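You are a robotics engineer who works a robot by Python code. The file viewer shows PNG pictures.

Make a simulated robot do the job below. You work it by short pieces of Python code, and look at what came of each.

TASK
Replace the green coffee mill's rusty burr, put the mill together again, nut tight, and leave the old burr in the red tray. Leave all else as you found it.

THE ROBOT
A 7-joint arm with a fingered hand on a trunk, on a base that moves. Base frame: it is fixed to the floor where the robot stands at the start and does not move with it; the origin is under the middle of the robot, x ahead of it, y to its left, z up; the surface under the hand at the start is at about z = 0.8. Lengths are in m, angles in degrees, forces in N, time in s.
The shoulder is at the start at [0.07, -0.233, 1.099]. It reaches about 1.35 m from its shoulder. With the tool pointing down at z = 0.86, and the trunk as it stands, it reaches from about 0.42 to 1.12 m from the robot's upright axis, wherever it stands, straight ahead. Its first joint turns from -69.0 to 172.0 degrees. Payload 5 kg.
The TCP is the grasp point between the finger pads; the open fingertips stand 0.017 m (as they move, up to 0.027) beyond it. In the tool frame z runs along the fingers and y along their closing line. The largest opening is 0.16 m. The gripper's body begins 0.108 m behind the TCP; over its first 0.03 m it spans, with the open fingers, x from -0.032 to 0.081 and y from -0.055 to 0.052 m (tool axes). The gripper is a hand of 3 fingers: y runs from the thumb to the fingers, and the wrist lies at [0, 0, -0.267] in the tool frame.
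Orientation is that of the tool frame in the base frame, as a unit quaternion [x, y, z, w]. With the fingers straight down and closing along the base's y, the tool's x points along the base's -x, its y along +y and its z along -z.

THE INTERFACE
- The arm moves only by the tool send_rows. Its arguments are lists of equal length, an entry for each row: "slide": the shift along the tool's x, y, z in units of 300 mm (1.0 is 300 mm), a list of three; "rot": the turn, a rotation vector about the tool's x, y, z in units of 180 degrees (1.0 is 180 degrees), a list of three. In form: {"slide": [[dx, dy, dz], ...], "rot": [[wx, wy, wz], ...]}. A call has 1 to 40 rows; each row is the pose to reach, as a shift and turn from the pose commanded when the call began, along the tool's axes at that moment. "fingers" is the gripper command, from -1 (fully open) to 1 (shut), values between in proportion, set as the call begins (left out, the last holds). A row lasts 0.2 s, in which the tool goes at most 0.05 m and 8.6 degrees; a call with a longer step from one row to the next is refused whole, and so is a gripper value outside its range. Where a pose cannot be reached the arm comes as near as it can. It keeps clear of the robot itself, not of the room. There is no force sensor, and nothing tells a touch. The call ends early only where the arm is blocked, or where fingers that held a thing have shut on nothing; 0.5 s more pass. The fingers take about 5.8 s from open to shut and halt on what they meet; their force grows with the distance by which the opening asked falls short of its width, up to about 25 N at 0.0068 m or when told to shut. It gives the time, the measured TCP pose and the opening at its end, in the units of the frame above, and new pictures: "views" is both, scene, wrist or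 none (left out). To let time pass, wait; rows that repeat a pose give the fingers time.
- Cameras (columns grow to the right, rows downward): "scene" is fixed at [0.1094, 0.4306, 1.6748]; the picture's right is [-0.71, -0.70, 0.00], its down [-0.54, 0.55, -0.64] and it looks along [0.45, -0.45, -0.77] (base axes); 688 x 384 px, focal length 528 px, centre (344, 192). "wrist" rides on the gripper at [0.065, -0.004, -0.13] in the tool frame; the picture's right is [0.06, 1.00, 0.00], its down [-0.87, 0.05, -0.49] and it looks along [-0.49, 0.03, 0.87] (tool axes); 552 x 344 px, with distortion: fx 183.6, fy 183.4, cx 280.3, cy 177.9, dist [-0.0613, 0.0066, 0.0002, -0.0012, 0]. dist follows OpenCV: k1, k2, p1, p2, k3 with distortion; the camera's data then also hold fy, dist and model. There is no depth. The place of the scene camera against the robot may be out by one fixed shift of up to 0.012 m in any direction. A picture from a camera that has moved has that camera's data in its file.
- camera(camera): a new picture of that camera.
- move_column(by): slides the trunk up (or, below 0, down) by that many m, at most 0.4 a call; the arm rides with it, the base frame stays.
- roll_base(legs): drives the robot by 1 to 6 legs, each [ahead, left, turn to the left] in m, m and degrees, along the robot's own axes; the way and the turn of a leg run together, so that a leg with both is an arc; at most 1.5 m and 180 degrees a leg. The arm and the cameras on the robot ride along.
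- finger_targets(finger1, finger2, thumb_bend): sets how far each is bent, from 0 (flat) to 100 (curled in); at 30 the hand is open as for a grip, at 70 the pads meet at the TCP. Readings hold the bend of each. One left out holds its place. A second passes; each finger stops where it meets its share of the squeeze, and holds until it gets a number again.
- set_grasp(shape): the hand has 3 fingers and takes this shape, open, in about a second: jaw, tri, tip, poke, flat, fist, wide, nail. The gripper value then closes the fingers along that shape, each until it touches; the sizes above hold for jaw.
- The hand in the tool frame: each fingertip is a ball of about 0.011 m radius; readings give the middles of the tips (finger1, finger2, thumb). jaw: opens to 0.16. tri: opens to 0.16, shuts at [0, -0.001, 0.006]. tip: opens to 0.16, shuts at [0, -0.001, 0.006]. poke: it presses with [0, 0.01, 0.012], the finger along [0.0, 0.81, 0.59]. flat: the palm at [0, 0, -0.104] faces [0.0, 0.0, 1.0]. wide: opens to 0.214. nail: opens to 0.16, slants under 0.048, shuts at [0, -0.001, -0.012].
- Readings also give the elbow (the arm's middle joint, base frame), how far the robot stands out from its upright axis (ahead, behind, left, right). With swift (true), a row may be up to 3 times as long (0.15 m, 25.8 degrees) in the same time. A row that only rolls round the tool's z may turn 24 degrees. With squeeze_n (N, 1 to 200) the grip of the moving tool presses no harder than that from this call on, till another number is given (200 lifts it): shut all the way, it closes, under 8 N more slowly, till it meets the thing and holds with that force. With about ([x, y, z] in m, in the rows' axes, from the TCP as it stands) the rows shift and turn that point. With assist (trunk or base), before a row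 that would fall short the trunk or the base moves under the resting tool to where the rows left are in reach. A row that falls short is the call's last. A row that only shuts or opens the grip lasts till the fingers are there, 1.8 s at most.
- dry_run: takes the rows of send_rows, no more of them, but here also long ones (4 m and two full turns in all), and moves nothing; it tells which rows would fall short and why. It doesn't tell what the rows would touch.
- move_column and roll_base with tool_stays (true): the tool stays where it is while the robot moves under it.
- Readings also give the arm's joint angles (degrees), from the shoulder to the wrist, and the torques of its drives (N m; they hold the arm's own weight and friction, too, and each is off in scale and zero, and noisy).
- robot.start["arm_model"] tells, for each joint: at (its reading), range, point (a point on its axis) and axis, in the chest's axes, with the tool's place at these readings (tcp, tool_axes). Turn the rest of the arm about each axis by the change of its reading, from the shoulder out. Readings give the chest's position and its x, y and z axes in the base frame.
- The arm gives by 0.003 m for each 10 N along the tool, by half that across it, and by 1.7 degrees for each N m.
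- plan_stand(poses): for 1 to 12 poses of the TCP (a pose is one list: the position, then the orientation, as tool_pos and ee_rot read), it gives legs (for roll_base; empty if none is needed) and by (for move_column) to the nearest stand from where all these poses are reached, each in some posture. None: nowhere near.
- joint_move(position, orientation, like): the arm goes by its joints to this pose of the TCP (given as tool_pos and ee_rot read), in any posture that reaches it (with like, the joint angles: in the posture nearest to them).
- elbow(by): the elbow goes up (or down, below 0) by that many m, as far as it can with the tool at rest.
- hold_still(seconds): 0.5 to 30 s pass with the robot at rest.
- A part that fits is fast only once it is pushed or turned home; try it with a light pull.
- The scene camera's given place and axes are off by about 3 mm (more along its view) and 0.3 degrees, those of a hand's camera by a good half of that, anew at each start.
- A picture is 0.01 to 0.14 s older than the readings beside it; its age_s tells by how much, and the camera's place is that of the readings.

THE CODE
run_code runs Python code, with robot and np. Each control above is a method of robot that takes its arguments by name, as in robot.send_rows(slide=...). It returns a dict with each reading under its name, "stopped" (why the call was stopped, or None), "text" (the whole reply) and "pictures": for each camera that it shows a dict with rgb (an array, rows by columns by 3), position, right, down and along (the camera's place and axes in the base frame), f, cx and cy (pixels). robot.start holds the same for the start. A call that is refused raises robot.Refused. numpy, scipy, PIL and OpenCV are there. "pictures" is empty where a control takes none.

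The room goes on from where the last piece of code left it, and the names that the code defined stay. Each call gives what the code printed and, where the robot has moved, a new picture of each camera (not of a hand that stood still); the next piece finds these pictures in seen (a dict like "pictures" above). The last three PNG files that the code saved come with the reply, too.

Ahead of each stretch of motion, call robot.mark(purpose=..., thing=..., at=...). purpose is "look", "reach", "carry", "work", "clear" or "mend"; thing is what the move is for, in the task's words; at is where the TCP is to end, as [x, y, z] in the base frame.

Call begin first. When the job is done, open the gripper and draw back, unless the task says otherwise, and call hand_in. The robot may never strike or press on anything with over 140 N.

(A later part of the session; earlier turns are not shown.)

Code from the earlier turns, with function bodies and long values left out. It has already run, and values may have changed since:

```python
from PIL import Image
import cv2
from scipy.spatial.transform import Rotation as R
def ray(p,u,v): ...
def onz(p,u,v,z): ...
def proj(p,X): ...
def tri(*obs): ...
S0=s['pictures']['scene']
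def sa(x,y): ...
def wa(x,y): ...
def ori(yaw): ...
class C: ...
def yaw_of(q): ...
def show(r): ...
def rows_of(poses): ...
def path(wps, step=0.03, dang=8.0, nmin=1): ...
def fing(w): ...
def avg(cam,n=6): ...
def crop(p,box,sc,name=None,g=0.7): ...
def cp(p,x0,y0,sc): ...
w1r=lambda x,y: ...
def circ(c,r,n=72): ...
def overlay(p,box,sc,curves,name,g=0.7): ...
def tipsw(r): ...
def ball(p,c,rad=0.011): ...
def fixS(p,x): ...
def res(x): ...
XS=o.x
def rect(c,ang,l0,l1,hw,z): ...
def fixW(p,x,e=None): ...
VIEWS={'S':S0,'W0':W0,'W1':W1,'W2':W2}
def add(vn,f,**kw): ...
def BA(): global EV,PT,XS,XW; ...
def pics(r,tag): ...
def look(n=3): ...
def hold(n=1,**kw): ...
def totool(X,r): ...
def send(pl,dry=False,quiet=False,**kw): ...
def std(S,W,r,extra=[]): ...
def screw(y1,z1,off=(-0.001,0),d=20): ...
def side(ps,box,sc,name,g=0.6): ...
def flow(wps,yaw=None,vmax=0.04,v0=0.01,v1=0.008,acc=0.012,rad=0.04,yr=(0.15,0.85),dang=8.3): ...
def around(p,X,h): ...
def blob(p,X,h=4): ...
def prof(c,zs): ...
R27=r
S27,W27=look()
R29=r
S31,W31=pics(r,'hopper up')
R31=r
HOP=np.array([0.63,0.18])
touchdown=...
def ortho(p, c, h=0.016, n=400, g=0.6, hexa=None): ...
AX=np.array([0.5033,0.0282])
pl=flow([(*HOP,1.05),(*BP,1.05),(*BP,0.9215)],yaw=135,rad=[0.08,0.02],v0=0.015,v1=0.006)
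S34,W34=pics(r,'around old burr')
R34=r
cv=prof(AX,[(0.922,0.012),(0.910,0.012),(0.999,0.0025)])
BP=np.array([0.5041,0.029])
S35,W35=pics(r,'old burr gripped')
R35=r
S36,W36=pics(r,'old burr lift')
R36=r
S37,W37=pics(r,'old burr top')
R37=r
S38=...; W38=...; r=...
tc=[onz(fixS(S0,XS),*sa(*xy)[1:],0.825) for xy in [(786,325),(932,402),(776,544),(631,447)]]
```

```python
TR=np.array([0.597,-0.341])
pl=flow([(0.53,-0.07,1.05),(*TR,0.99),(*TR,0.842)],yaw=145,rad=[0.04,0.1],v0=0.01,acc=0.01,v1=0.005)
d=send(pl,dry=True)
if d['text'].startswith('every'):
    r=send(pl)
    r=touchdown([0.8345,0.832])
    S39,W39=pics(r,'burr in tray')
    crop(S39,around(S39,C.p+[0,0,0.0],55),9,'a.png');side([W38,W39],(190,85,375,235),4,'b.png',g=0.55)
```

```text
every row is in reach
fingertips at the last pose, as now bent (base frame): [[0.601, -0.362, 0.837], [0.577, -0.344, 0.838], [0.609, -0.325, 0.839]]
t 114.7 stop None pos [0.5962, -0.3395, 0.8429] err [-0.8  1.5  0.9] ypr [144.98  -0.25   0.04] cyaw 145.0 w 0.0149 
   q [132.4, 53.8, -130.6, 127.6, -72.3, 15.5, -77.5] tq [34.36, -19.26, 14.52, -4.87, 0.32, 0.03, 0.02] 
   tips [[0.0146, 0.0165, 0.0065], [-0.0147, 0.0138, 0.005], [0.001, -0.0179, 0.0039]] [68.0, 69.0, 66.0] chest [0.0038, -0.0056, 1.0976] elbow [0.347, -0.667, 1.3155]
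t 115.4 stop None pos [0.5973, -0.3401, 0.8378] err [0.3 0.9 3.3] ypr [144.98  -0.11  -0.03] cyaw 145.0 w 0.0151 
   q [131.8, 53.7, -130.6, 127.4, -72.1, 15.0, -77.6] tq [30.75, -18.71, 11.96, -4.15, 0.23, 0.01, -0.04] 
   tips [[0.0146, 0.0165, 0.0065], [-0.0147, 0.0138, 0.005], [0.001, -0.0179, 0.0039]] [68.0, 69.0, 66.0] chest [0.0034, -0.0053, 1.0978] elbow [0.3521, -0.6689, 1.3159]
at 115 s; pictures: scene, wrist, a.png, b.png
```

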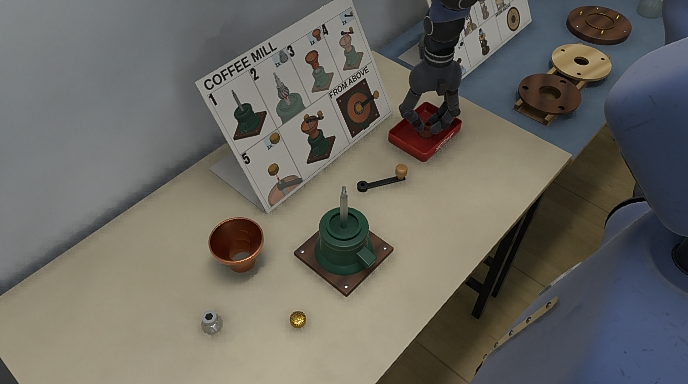

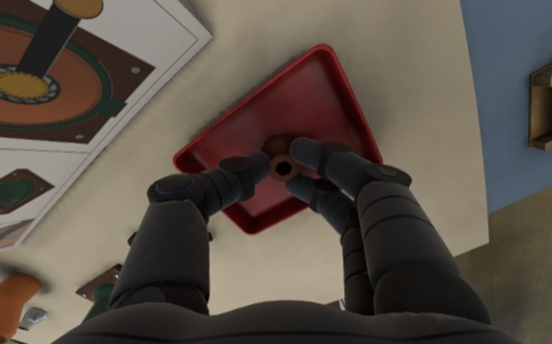

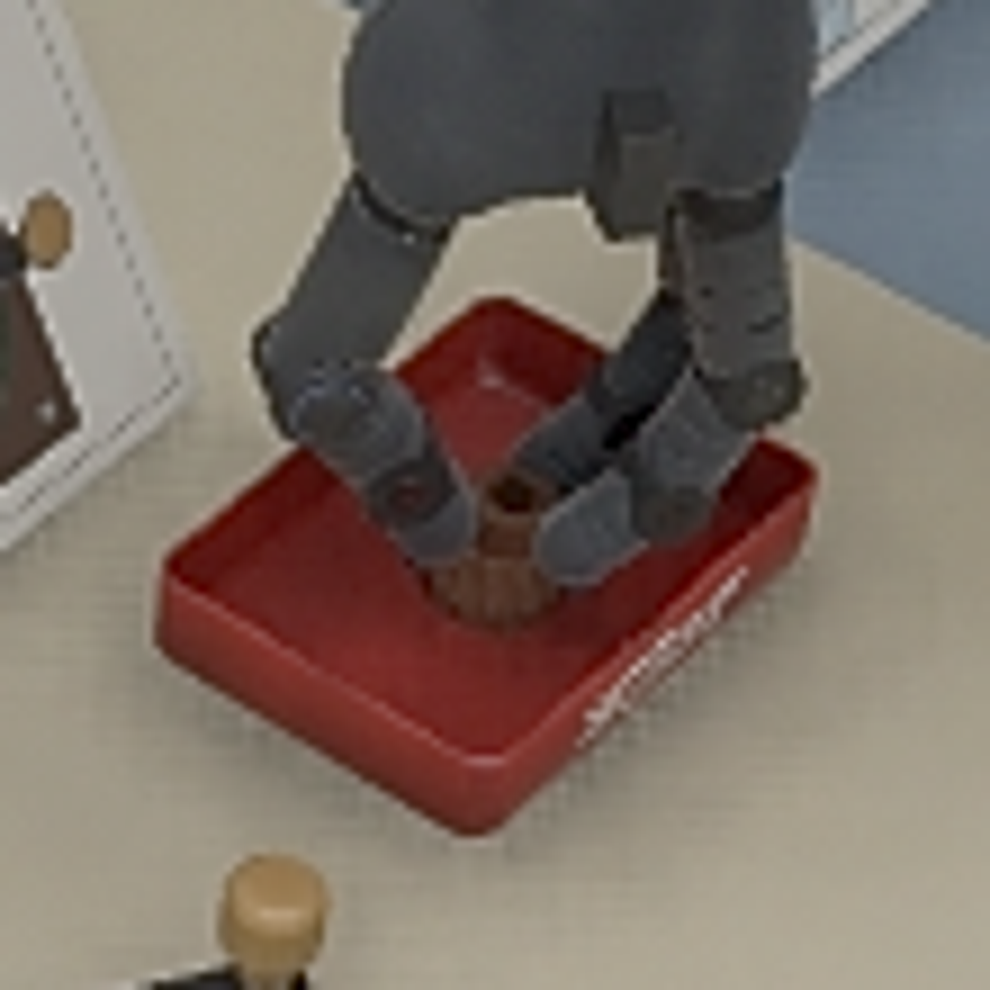

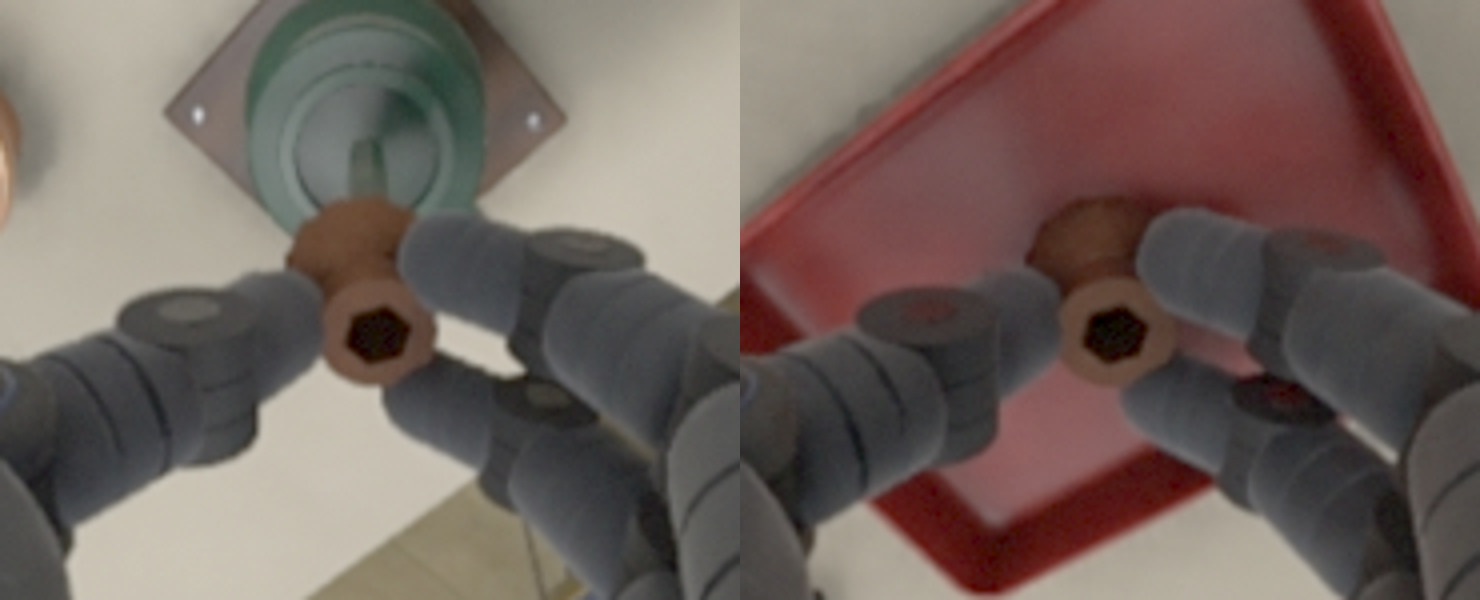

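```python
robot.mark(purpose="clear",thing="the rusty burr",at=[*TR,0.87])
r=send([(np.array([*TR,0.8372]),C.yaw)]*3,fingers=fing(0.036),quiet=True)
NB=np.array([0.5622,0.2993])
NBP=NB-ori(135).apply([0,0.002,0])[:2]
robot.mark(purpose="reach",thing="the new burr",at=[*NBP,0.832])
pl=flow([(*TR,1.0),(0.585,-0.1,1.045),(*NBP,1.03),(*NBP,0.833)],yaw=135,rad=[0.1,0.06,0.1],v0=0.008,v1=0.006,vmax=0.045)
d=send(pl,dry=True)
r=send(pl,views='both');S40,W40=pics(r,'around new burr');R40=r
S40,W40=look()
cv=prof(NB,[(0.832,0.012),(0.820,0.012),(0.80,0.018)])
overlay(S40,around(S40,C.p,50),9,cv+[ball(S40,c,0.0095) for c in tipsw(r)],'a.png',g=0.6);side([W34,W40],(240,120,330,200),9,'b.png',g=0.55)
Image.fromarray(ortho(W40,[*NB,0.832],n=700,hexa=(2.7,0.0072))).save('c.png')
```

```text
every row is in reach
fingertips at the last pose, as now bent (base frame): [[0.555, 0.272, 0.828], [0.533, 0.293, 0.828], [0.584, 0.323, 0.829]]
t 123.0 stop None pos [0.5632, 0.3, 0.834] err [-0.4 -0.7  1. ] ypr [135.18  -0.06  -0.15] cyaw 135.0 w 0.0366 
   q [120.5, -10.0, -109.2, 100.8, -60.2, 24.7, -22.9] tq [42.84, 13.7, 13.27, -7.21, 0.22, 0.1, -0.05] 
   tips [[0.0155, 0.0292, 0.0059], [-0.0161, 0.0281, 0.0066], [-0.0001, -0.0294, 0.005]] [61.0, 61.0, 61.0] chest [0.0053, -0.001, 1.0977] elbow [0.5485, -0.1006, 1.3673]
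at 123 s; pictures: scene, wrist, a.png, b.png, c.png
```

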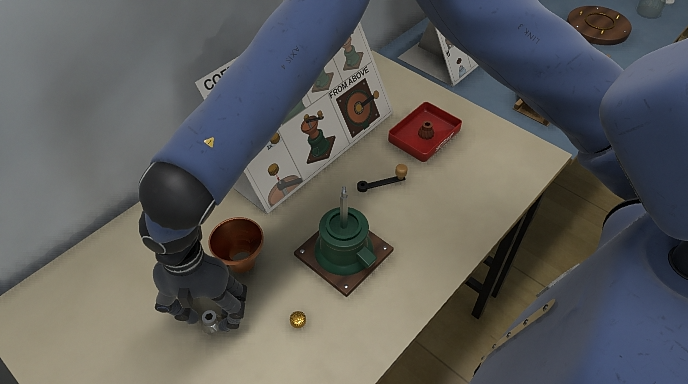

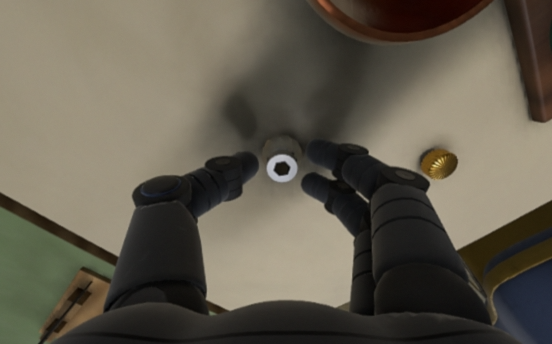

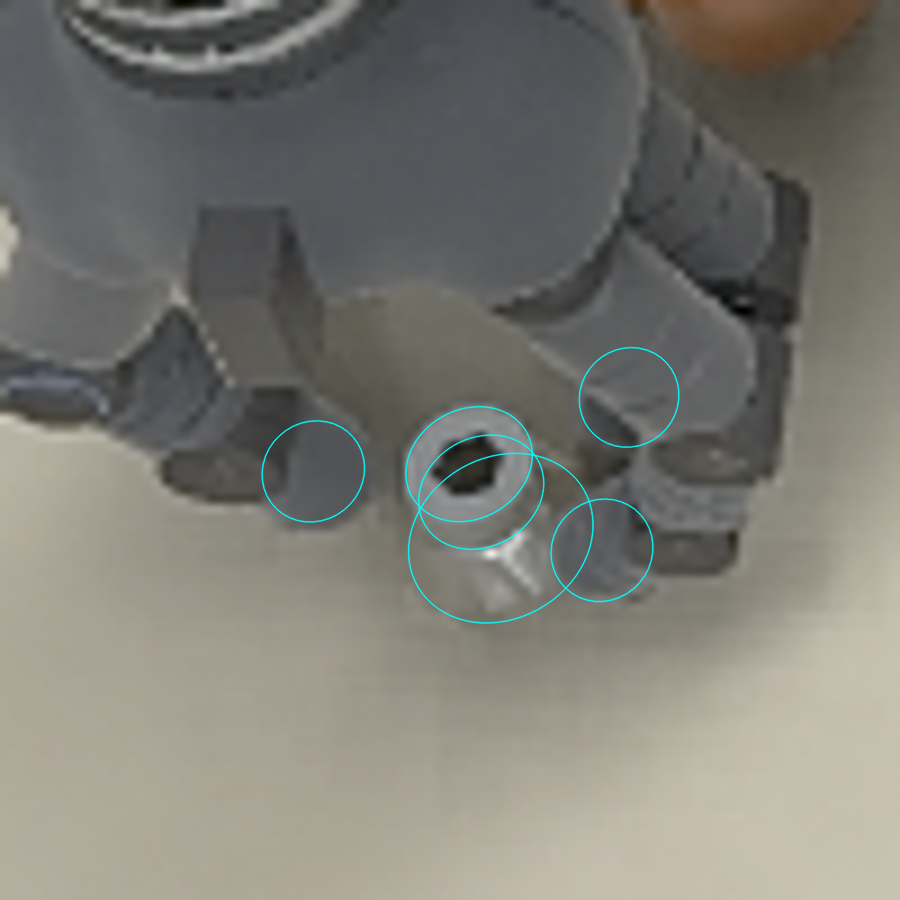

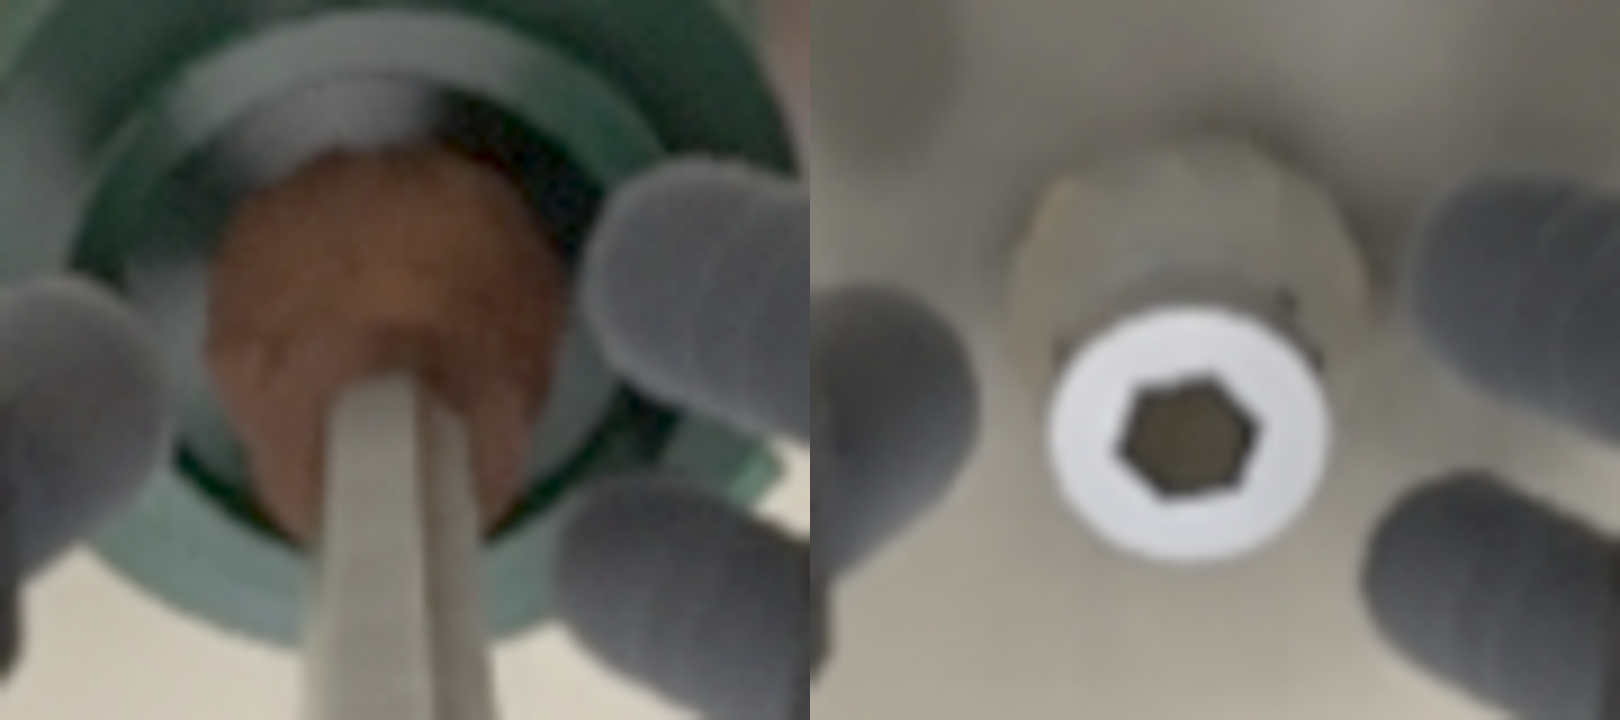

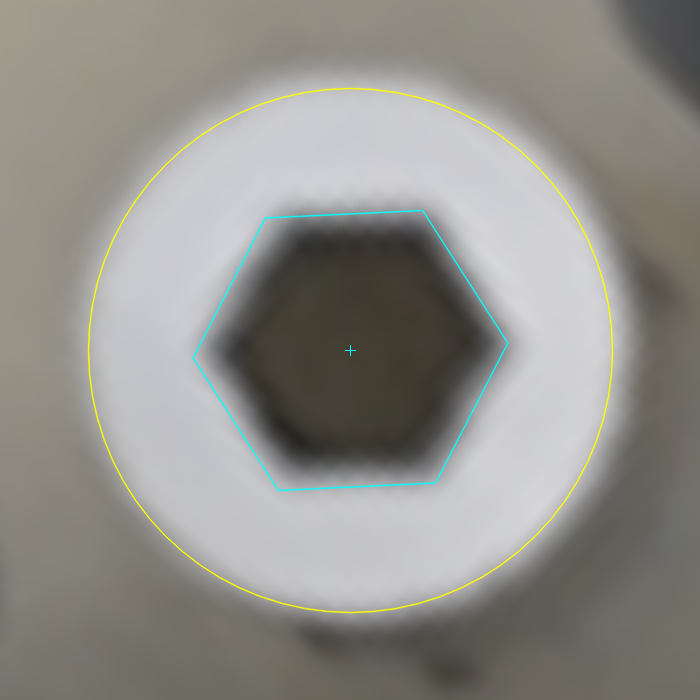

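```python
r=send([(np.array([0.5638,0.3006,0.8318]),C.yaw)]*2,fingers=fing(0.027),quiet=True)
r=hold(1,fingers=1.0,squeeze_n=9,views='both');S41,W41=pics(r,'new burr gripped');R41=r
side([W35,W40,W41],(245,120,325,200),7,'b.png',g=0.55)
Image.fromarray(ortho(W41,[*NB,0.832],n=700,hexa=(2.7,0.0072))).save('c.png')
```

```text
t 125.3 stop None pos [0.5641, 0.3004, 0.8327] err [ 0.3 -0.2  0.9] ypr [135.18  -0.06  -0.15] cyaw 135.0 w 0.0157 
   q [120.4, -10.1, -109.2, 100.7, -60.2, 24.7, -22.9] tq [43.14, 13.29, 13.38, -7.47, 0.31, 0.18, 0.0] 
   tips [[0.0148, 0.015, 0.0059], [-0.0146, 0.0167, 0.0058], [-0.0004, -0.0212, 0.0041]] [68.0, 67.0, 65.0] chest [0.0053, -0.001, 1.0977] elbow [0.5502, -0.0973, 1.3641]
at 125 s; pictures: scene, wrist, b.png, c.png
```

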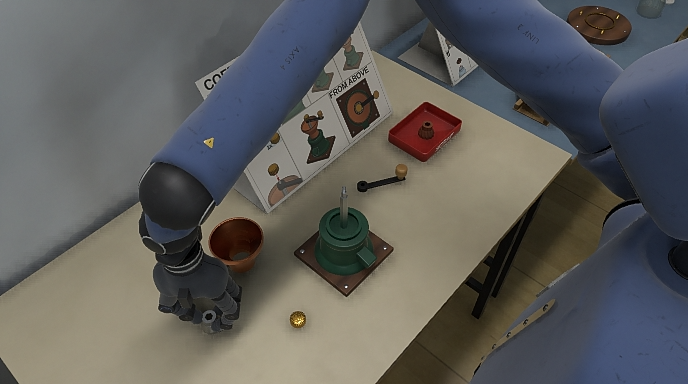

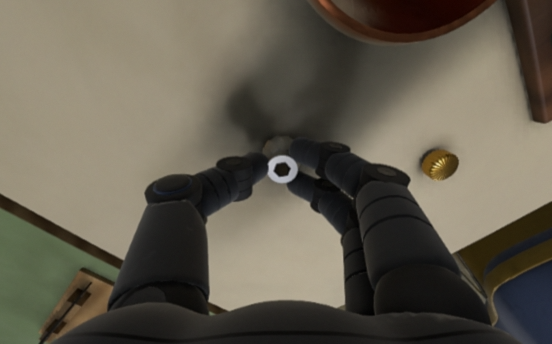

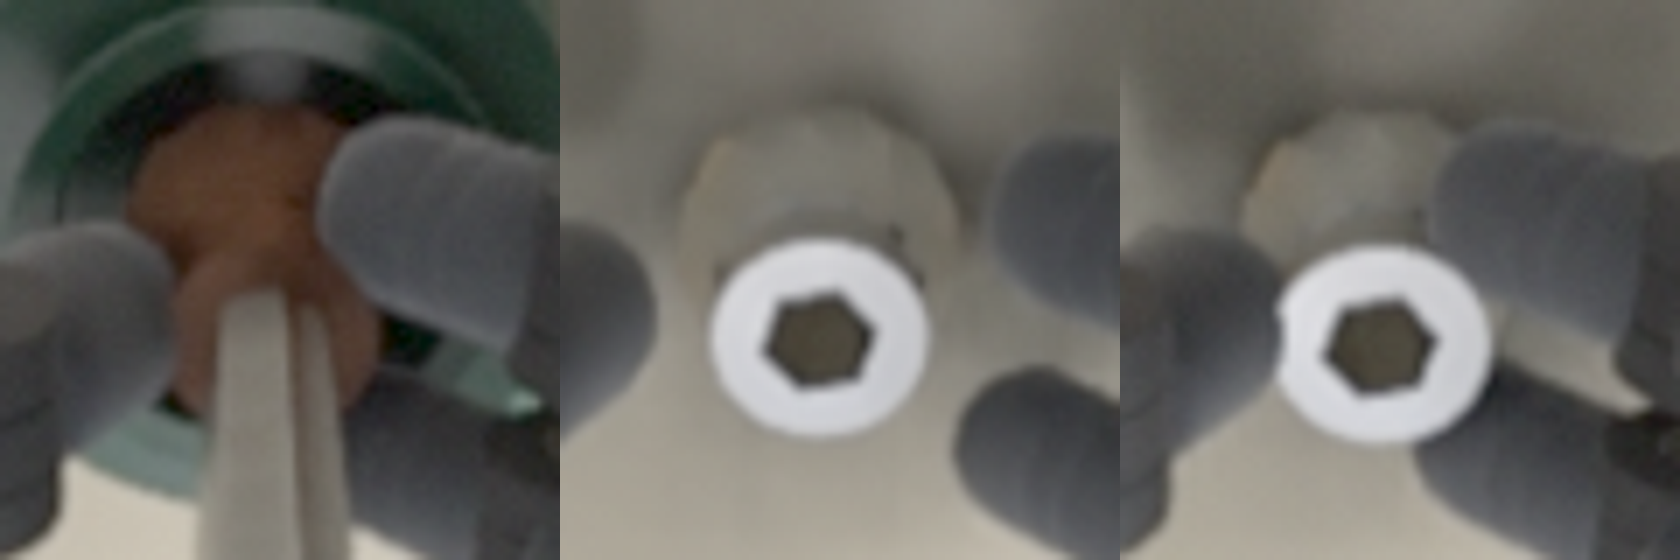

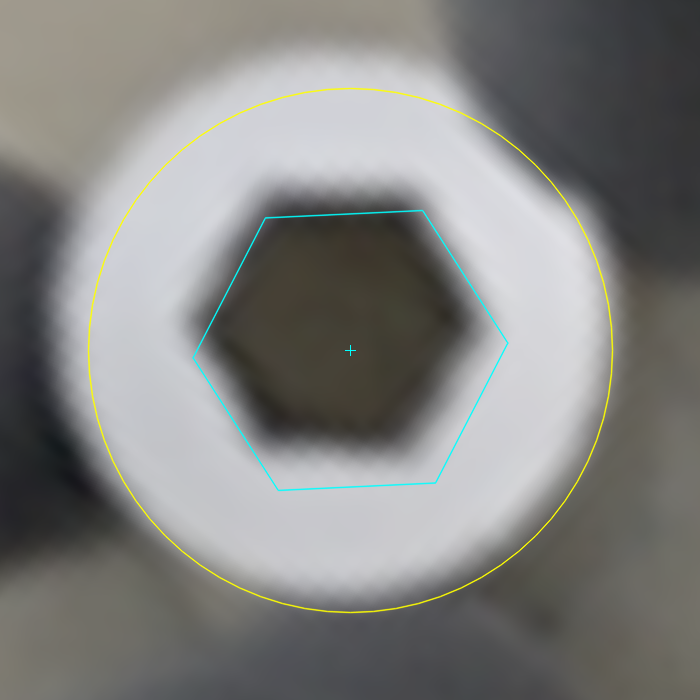

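```python
robot.mark(purpose="carry",thing="the new burr",at=[*BP,0.921])
pl=flow([(*C.p[:2],1.065),(*BP,1.065),(*BP,1.040)],yaw=138,rad=[0.12,0.02],v0=0.006,v1=0.005,acc=0.008)
r=send(pl,views='both');R42=r
S42,W42=look()
side([S38,S42],(315,150,375,220),12,'a.png',g=0.6);side([W41,W38,W42],(240,100,330,200),6,'b.png',g=0.55)
```

```text
t 130.2 stop None pos [0.5045, 0.028, 1.0417] err [ 0.4 -1.   1.7] ypr [138.16  -0.04   0.11] cyaw 138.0 w 0.0153 
   q [136.7, 21.0, -100.9, 125.7, -68.1, 38.6, -30.0] tq [35.34, 0.09, 11.97, -10.73, 0.28, 0.08, 0.01] 
   tips [[0.0148, 0.015, 0.0059], [-0.0146, 0.0167, 0.0058], [0.0, -0.0201, 0.0042]] [68.0, 68.0, 65.0] chest [0.0033, -0.0027, 1.0981] elbow [0.4448, -0.3998, 1.4869]
at 130 s; pictures: scene, wrist, a.png, b.png
```

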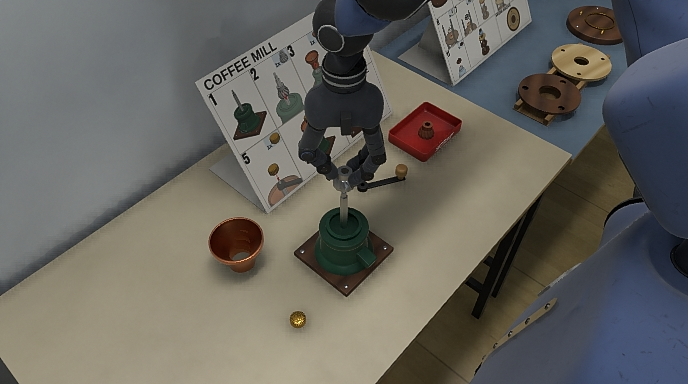

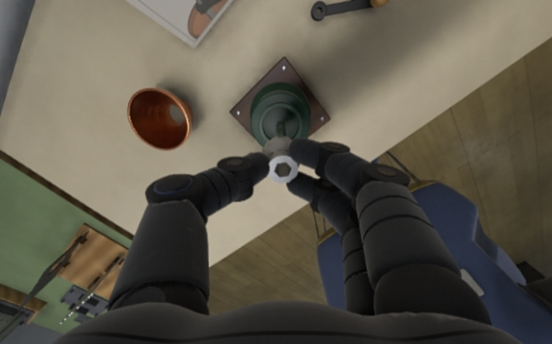

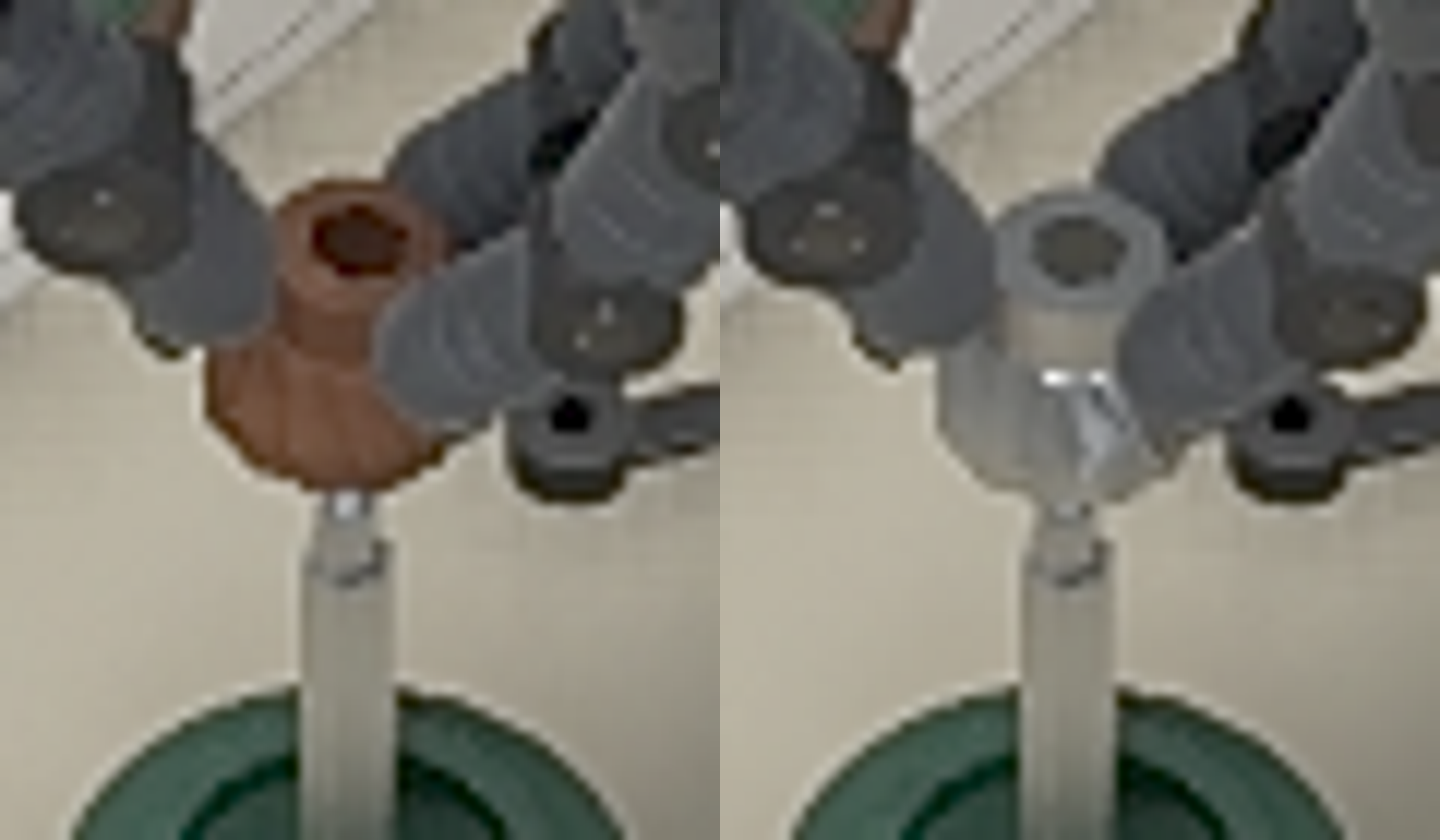

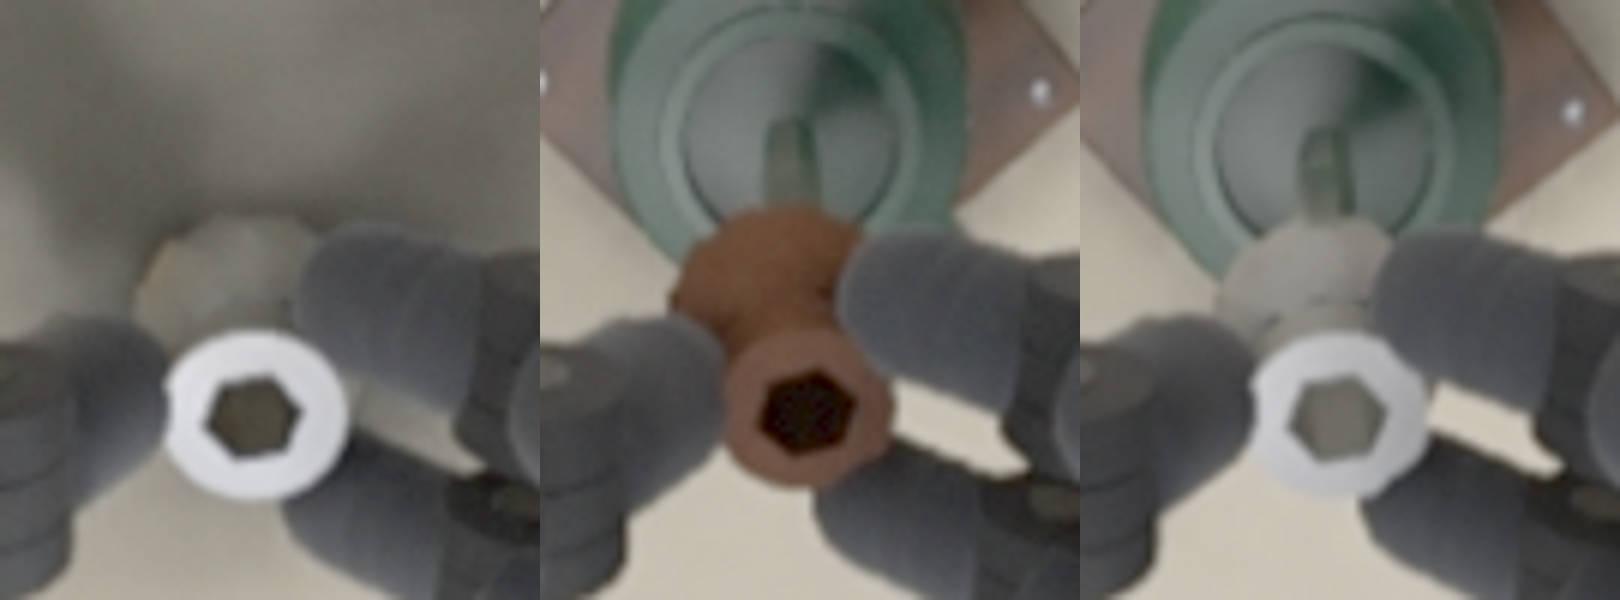

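```python
r=send(path([((0.5050,0.0299,1.035),None,0.005),((0.5050,0.0299,1.0115),None,0.005)]),views='both');R43=r
S43,W43=look()
side([S37,S43],(320,165,370,225),14,'a.png',g=0.6);side([W37,W43],(250,110,315,190),11,'b.png',g=0.55)
```

```text
t 131.9 stop None pos [0.5049, 0.0306, 1.0127] err [-0.1  0.7  1.2] ypr [138.16   0.    -0.  ] cyaw 138.0 w 0.0153 
   q [134.9, 20.3, -102.0, 127.0, -66.8, 35.6, -28.5] tq [37.38, 0.98, 12.33, -10.27, 0.36, 0.17, 0.04] 
   tips [[0.0148, 0.015, 0.0059], [-0.0146, 0.0167, 0.0058], [0.0, -0.0201, 0.0042]] [68.0, 68.0, 65.0] chest [0.0035, -0.0027, 1.0979] elbow [0.4567, -0.3963, 1.4723]
at 132 s; pictures: scene, wrist, a.png, b.png
```

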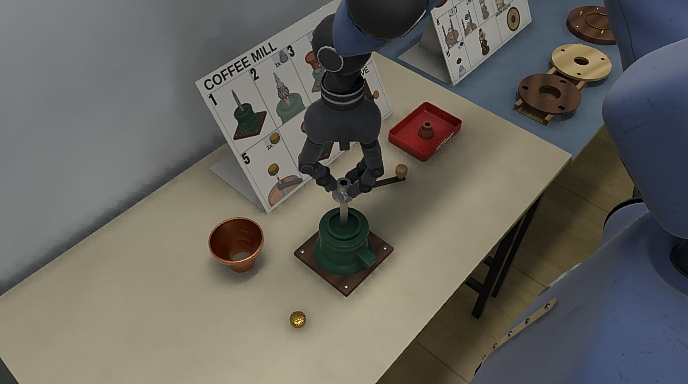

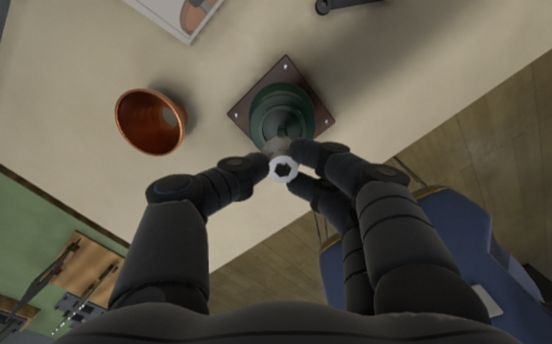

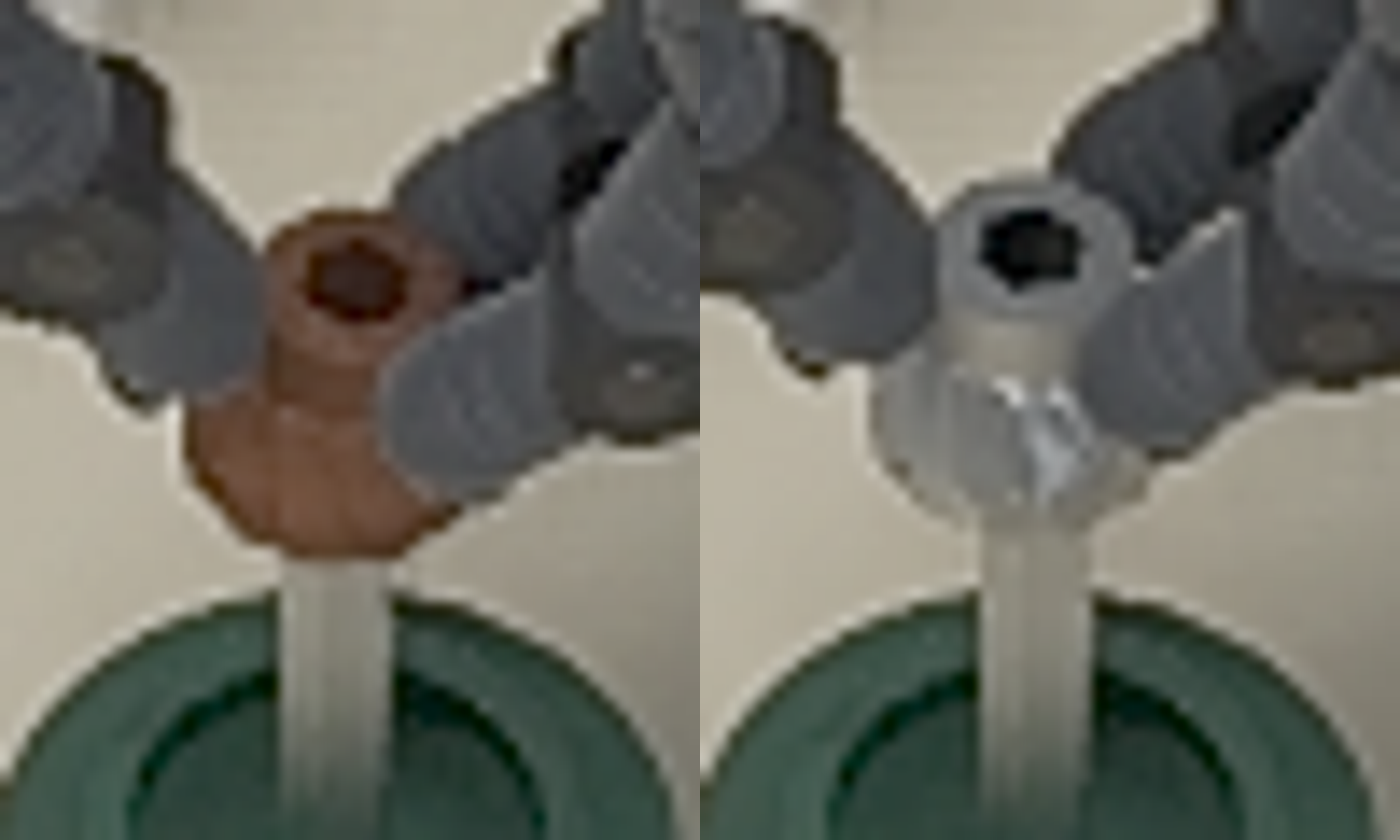

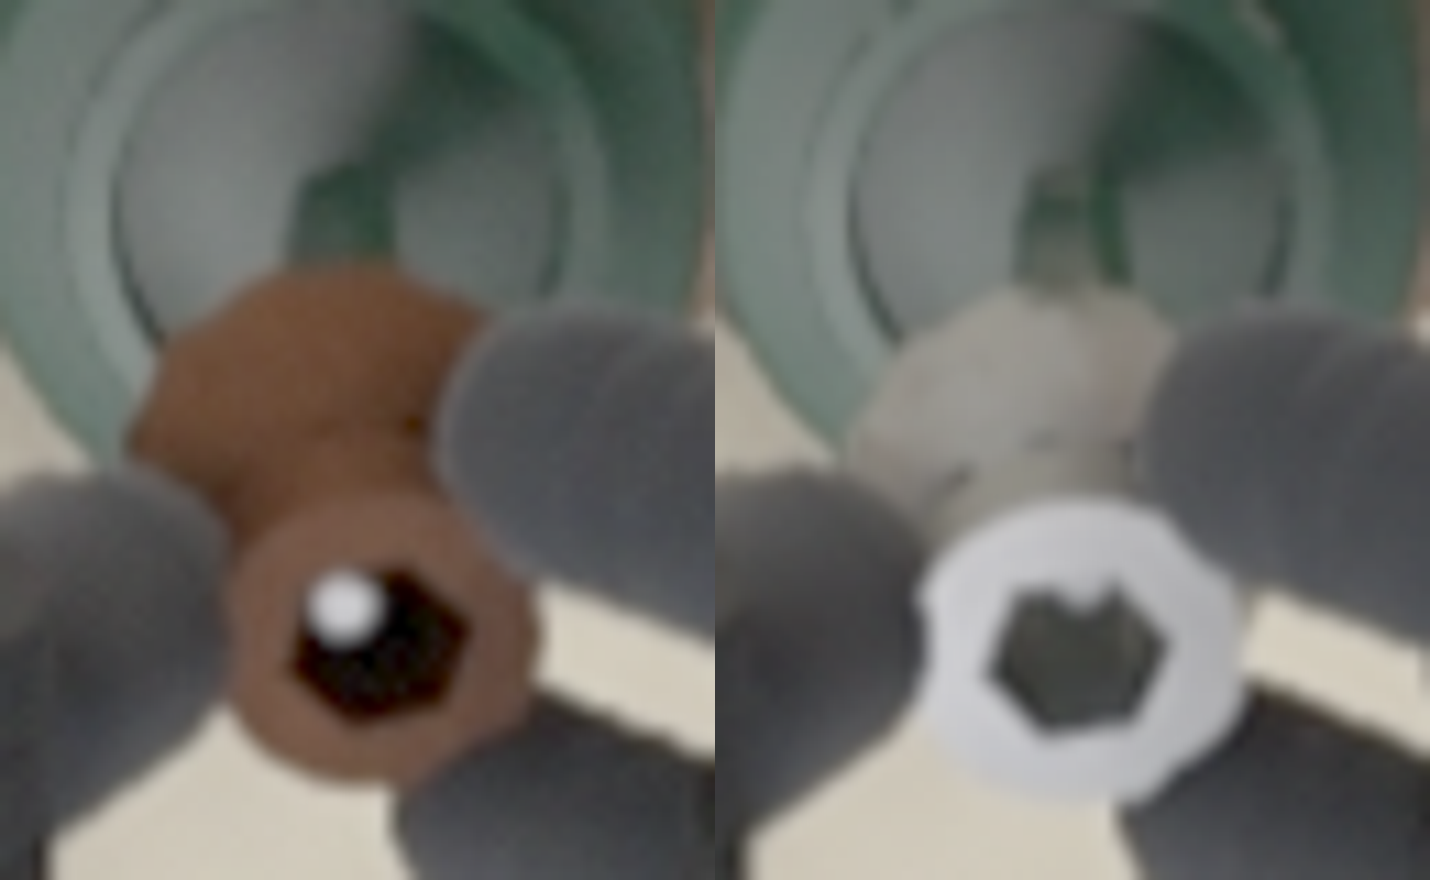

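```python
def toolcam(W,r):
    q=dict(W);Ri=R.from_quat(r['ee_rot']).inv()
    q['position']=Ri.apply(W['position']-np.array(r['tool_pos']))
    for k in('right','down','along'): q[k]=Ri.apply(W[k])
    return q
TC=toolcam(W43,R43);print(TC['position'])
def tc(W): q=dict(TC);q['rgb']=W['rgb'];return q
# stud in the tool frame in several views
obs=[(R27,cp(W27,215,70,8)(530,715)),(R29,(0,190+(361-0)/4-.5,85+437/4-.5)),(R34,cp(W34,240,120,6)(274,798)),(R35,cp(W35,240,120,6)(812-540,795)),(R36,cp(W36,240,120,6)(1353-1080,739)),(R37,cp(W37,250,110,11)(345,607)),(R43,cp(W43,250,110,11)(366,570)),(R31,cp(W31,190,85,4)(368,183))]
for zs in (0.999,1.001):
  print(zs)
  for rr,o in obs:
    X=onz(TC,o[1],o[2],rr['tool_pos'][2]-zs);print((X*1e3).round(1),(R.from_quat(rr['ee_rot']).apply(X)+rr['tool_pos']).round(4))
def polyfit_top(W,z,c0,a0):
    g=cv2.GaussianBlur(W['rgb'].astype(np.float32).mean(2),(0,0),0.5)
    from scipy.ndimage import map_coordinates as mc
    from scipy.optimize import minimize
    def hexpts(x,dr):
        a=np.radians(x[2]+60*np.arange(7));V=np.stack([np.cos(a),np.sin(a)],1)*(x[3]+dr)
        Pn=np.concatenate([V[i]+(V[i+1]-V[i])*np.linspace(.15,.85,8)[:,None] for i in range(6)])+x[:2]
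        uv=proj(TC,np.c_[Pn/1e3,np.full(len(Pn),z)]);return mc(g,[uv[:,1],uv[:,0]],order=3)
    o=minimize(lambda x:(hexpts(x,-.4)-hexpts(x,.4)).mean(),[*c0,a0,6.6],method='Nelder-Mead',options=dict(initial_simplex=np.array([*c0,a0,6.6])+np.vstack([np.zeros(4),np.diag([.5,.5,4,.3])])))
    return o.x.round(2)
for n,W in(('old37',W37),('old38',W38),('new40',W40),('new41',W41),('new42',W42),('new43',W43)):
    print(n,polyfit_top(W,0.0,(0,2),13))
Image.fromarray(np.hstack([ortho(tc(W35),[0,0.003,0.922-0.9755],h=0.01,n=600,hexa=(12.5,0.0064)),ortho(tc(W43),[0,0.002,0.0],h=0.01,n=600,hexa=(15.5,0.0066))])).save('a.png')
```

```text
[ 0.06526562 -0.00260695 -0.12943543]
0.999
[-0.5  2.  21.8] [0.5031 0.027  0.999 ]
[ -0.3   1.1 -33.7] [0.503  0.0279 0.999 ]
[ -1.6   3.6 -76.7] [0.5014 0.0282 0.999 ]
[ -1.6   3.4 -76.4] [0.5009 0.0278 0.999 ]
[ -2.8   3.7 -70.2] [0.4999 0.0297 0.999 ]
[-0.1  2.   8.7] [0.5012 0.0277 0.999 ]
[ 0.8  3.6 13.7] [0.5031 0.0274 0.999 ]
[  1.5   3.3 111.6] [0.5028 0.0269 0.999 ]
1.001
[ 0.3  1.9 19.8] [0.5039 0.0266 1.001 ]
[  1.1   1.  -35.7] [0.5042 0.0273 1.001 ]
[  1.    3.3 -78.7] [0.5034 0.0266 1.001 ]
[  0.9   3.2 -78.4] [0.5028 0.0261 1.001 ]
[ -0.5   3.5 -72.2] [0.5017 0.0282 1.001 ]
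[0.9 1.9 6.7] [0.5019 0.0271 1.001 ]
[ 1.7  3.5 11.7] [0.5038 0.0268 1.001 ]
[  2.1   3.2 109.6] [0.5033 0.0267 1.001 ]
old37 [ 1.42  4.   14.03  7.36]
old38 [ 0.87  4.3  10.66  6.94]
new40 [ 0.88  2.4  14.8   6.85]
new41 [ 0.07  2.53 16.39  6.92]
new42 [-0.06  3.15 16.85  7.03]
new43 [-0.07  3.13 16.43  6.92]
at 132 s; pictures: a.png
```

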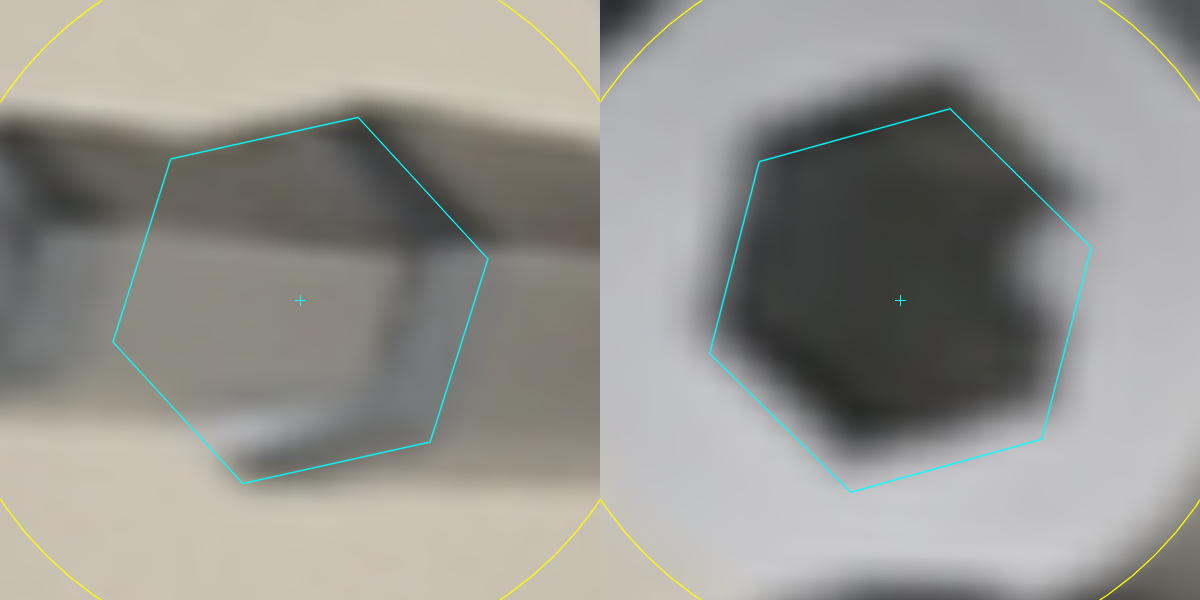

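```python
NP_=np.array([0.5050,0.0284])
r=send([(np.array([*NP_,z]),138.) for z in(1.011,1.0095,1.008,1.006,1.004,1.002)],views='both');R44=r
S44,W44=pics(r,'burr on flats')
side([S43,S44],(320,165,370,225),14,'a.png',g=0.6);side([W43,W44],(250,110,315,190),11,'b.png',g=0.55)
print(polyfit_top(W44,0,(0,3),16))
```

```text
t 133.4 stop None pos [0.5044, 0.0286, 1.0034] err [-0.6  0.2  1.4] ypr [138.16   0.    -0.  ] cyaw 138.0 w 0.0153 
   q [134.2, 20.4, -102.3, 127.6, -66.6, 34.6, -28.2] tq [37.06, -0.16, 12.11, -10.06, 0.67, 0.05, 0.05] 
   tips [[0.0148, 0.015, 0.0059], [-0.0146, 0.0167, 0.0058], [0.0, -0.0201, 0.0042]] [68.0, 68.0, 65.0] chest [0.0034, -0.0028, 1.0979] elbow [0.463, -0.393, 1.4719]
[-0.03  3.14 17.29  6.86]
at 133 s; pictures: scene, wrist, a.png, b.png
```

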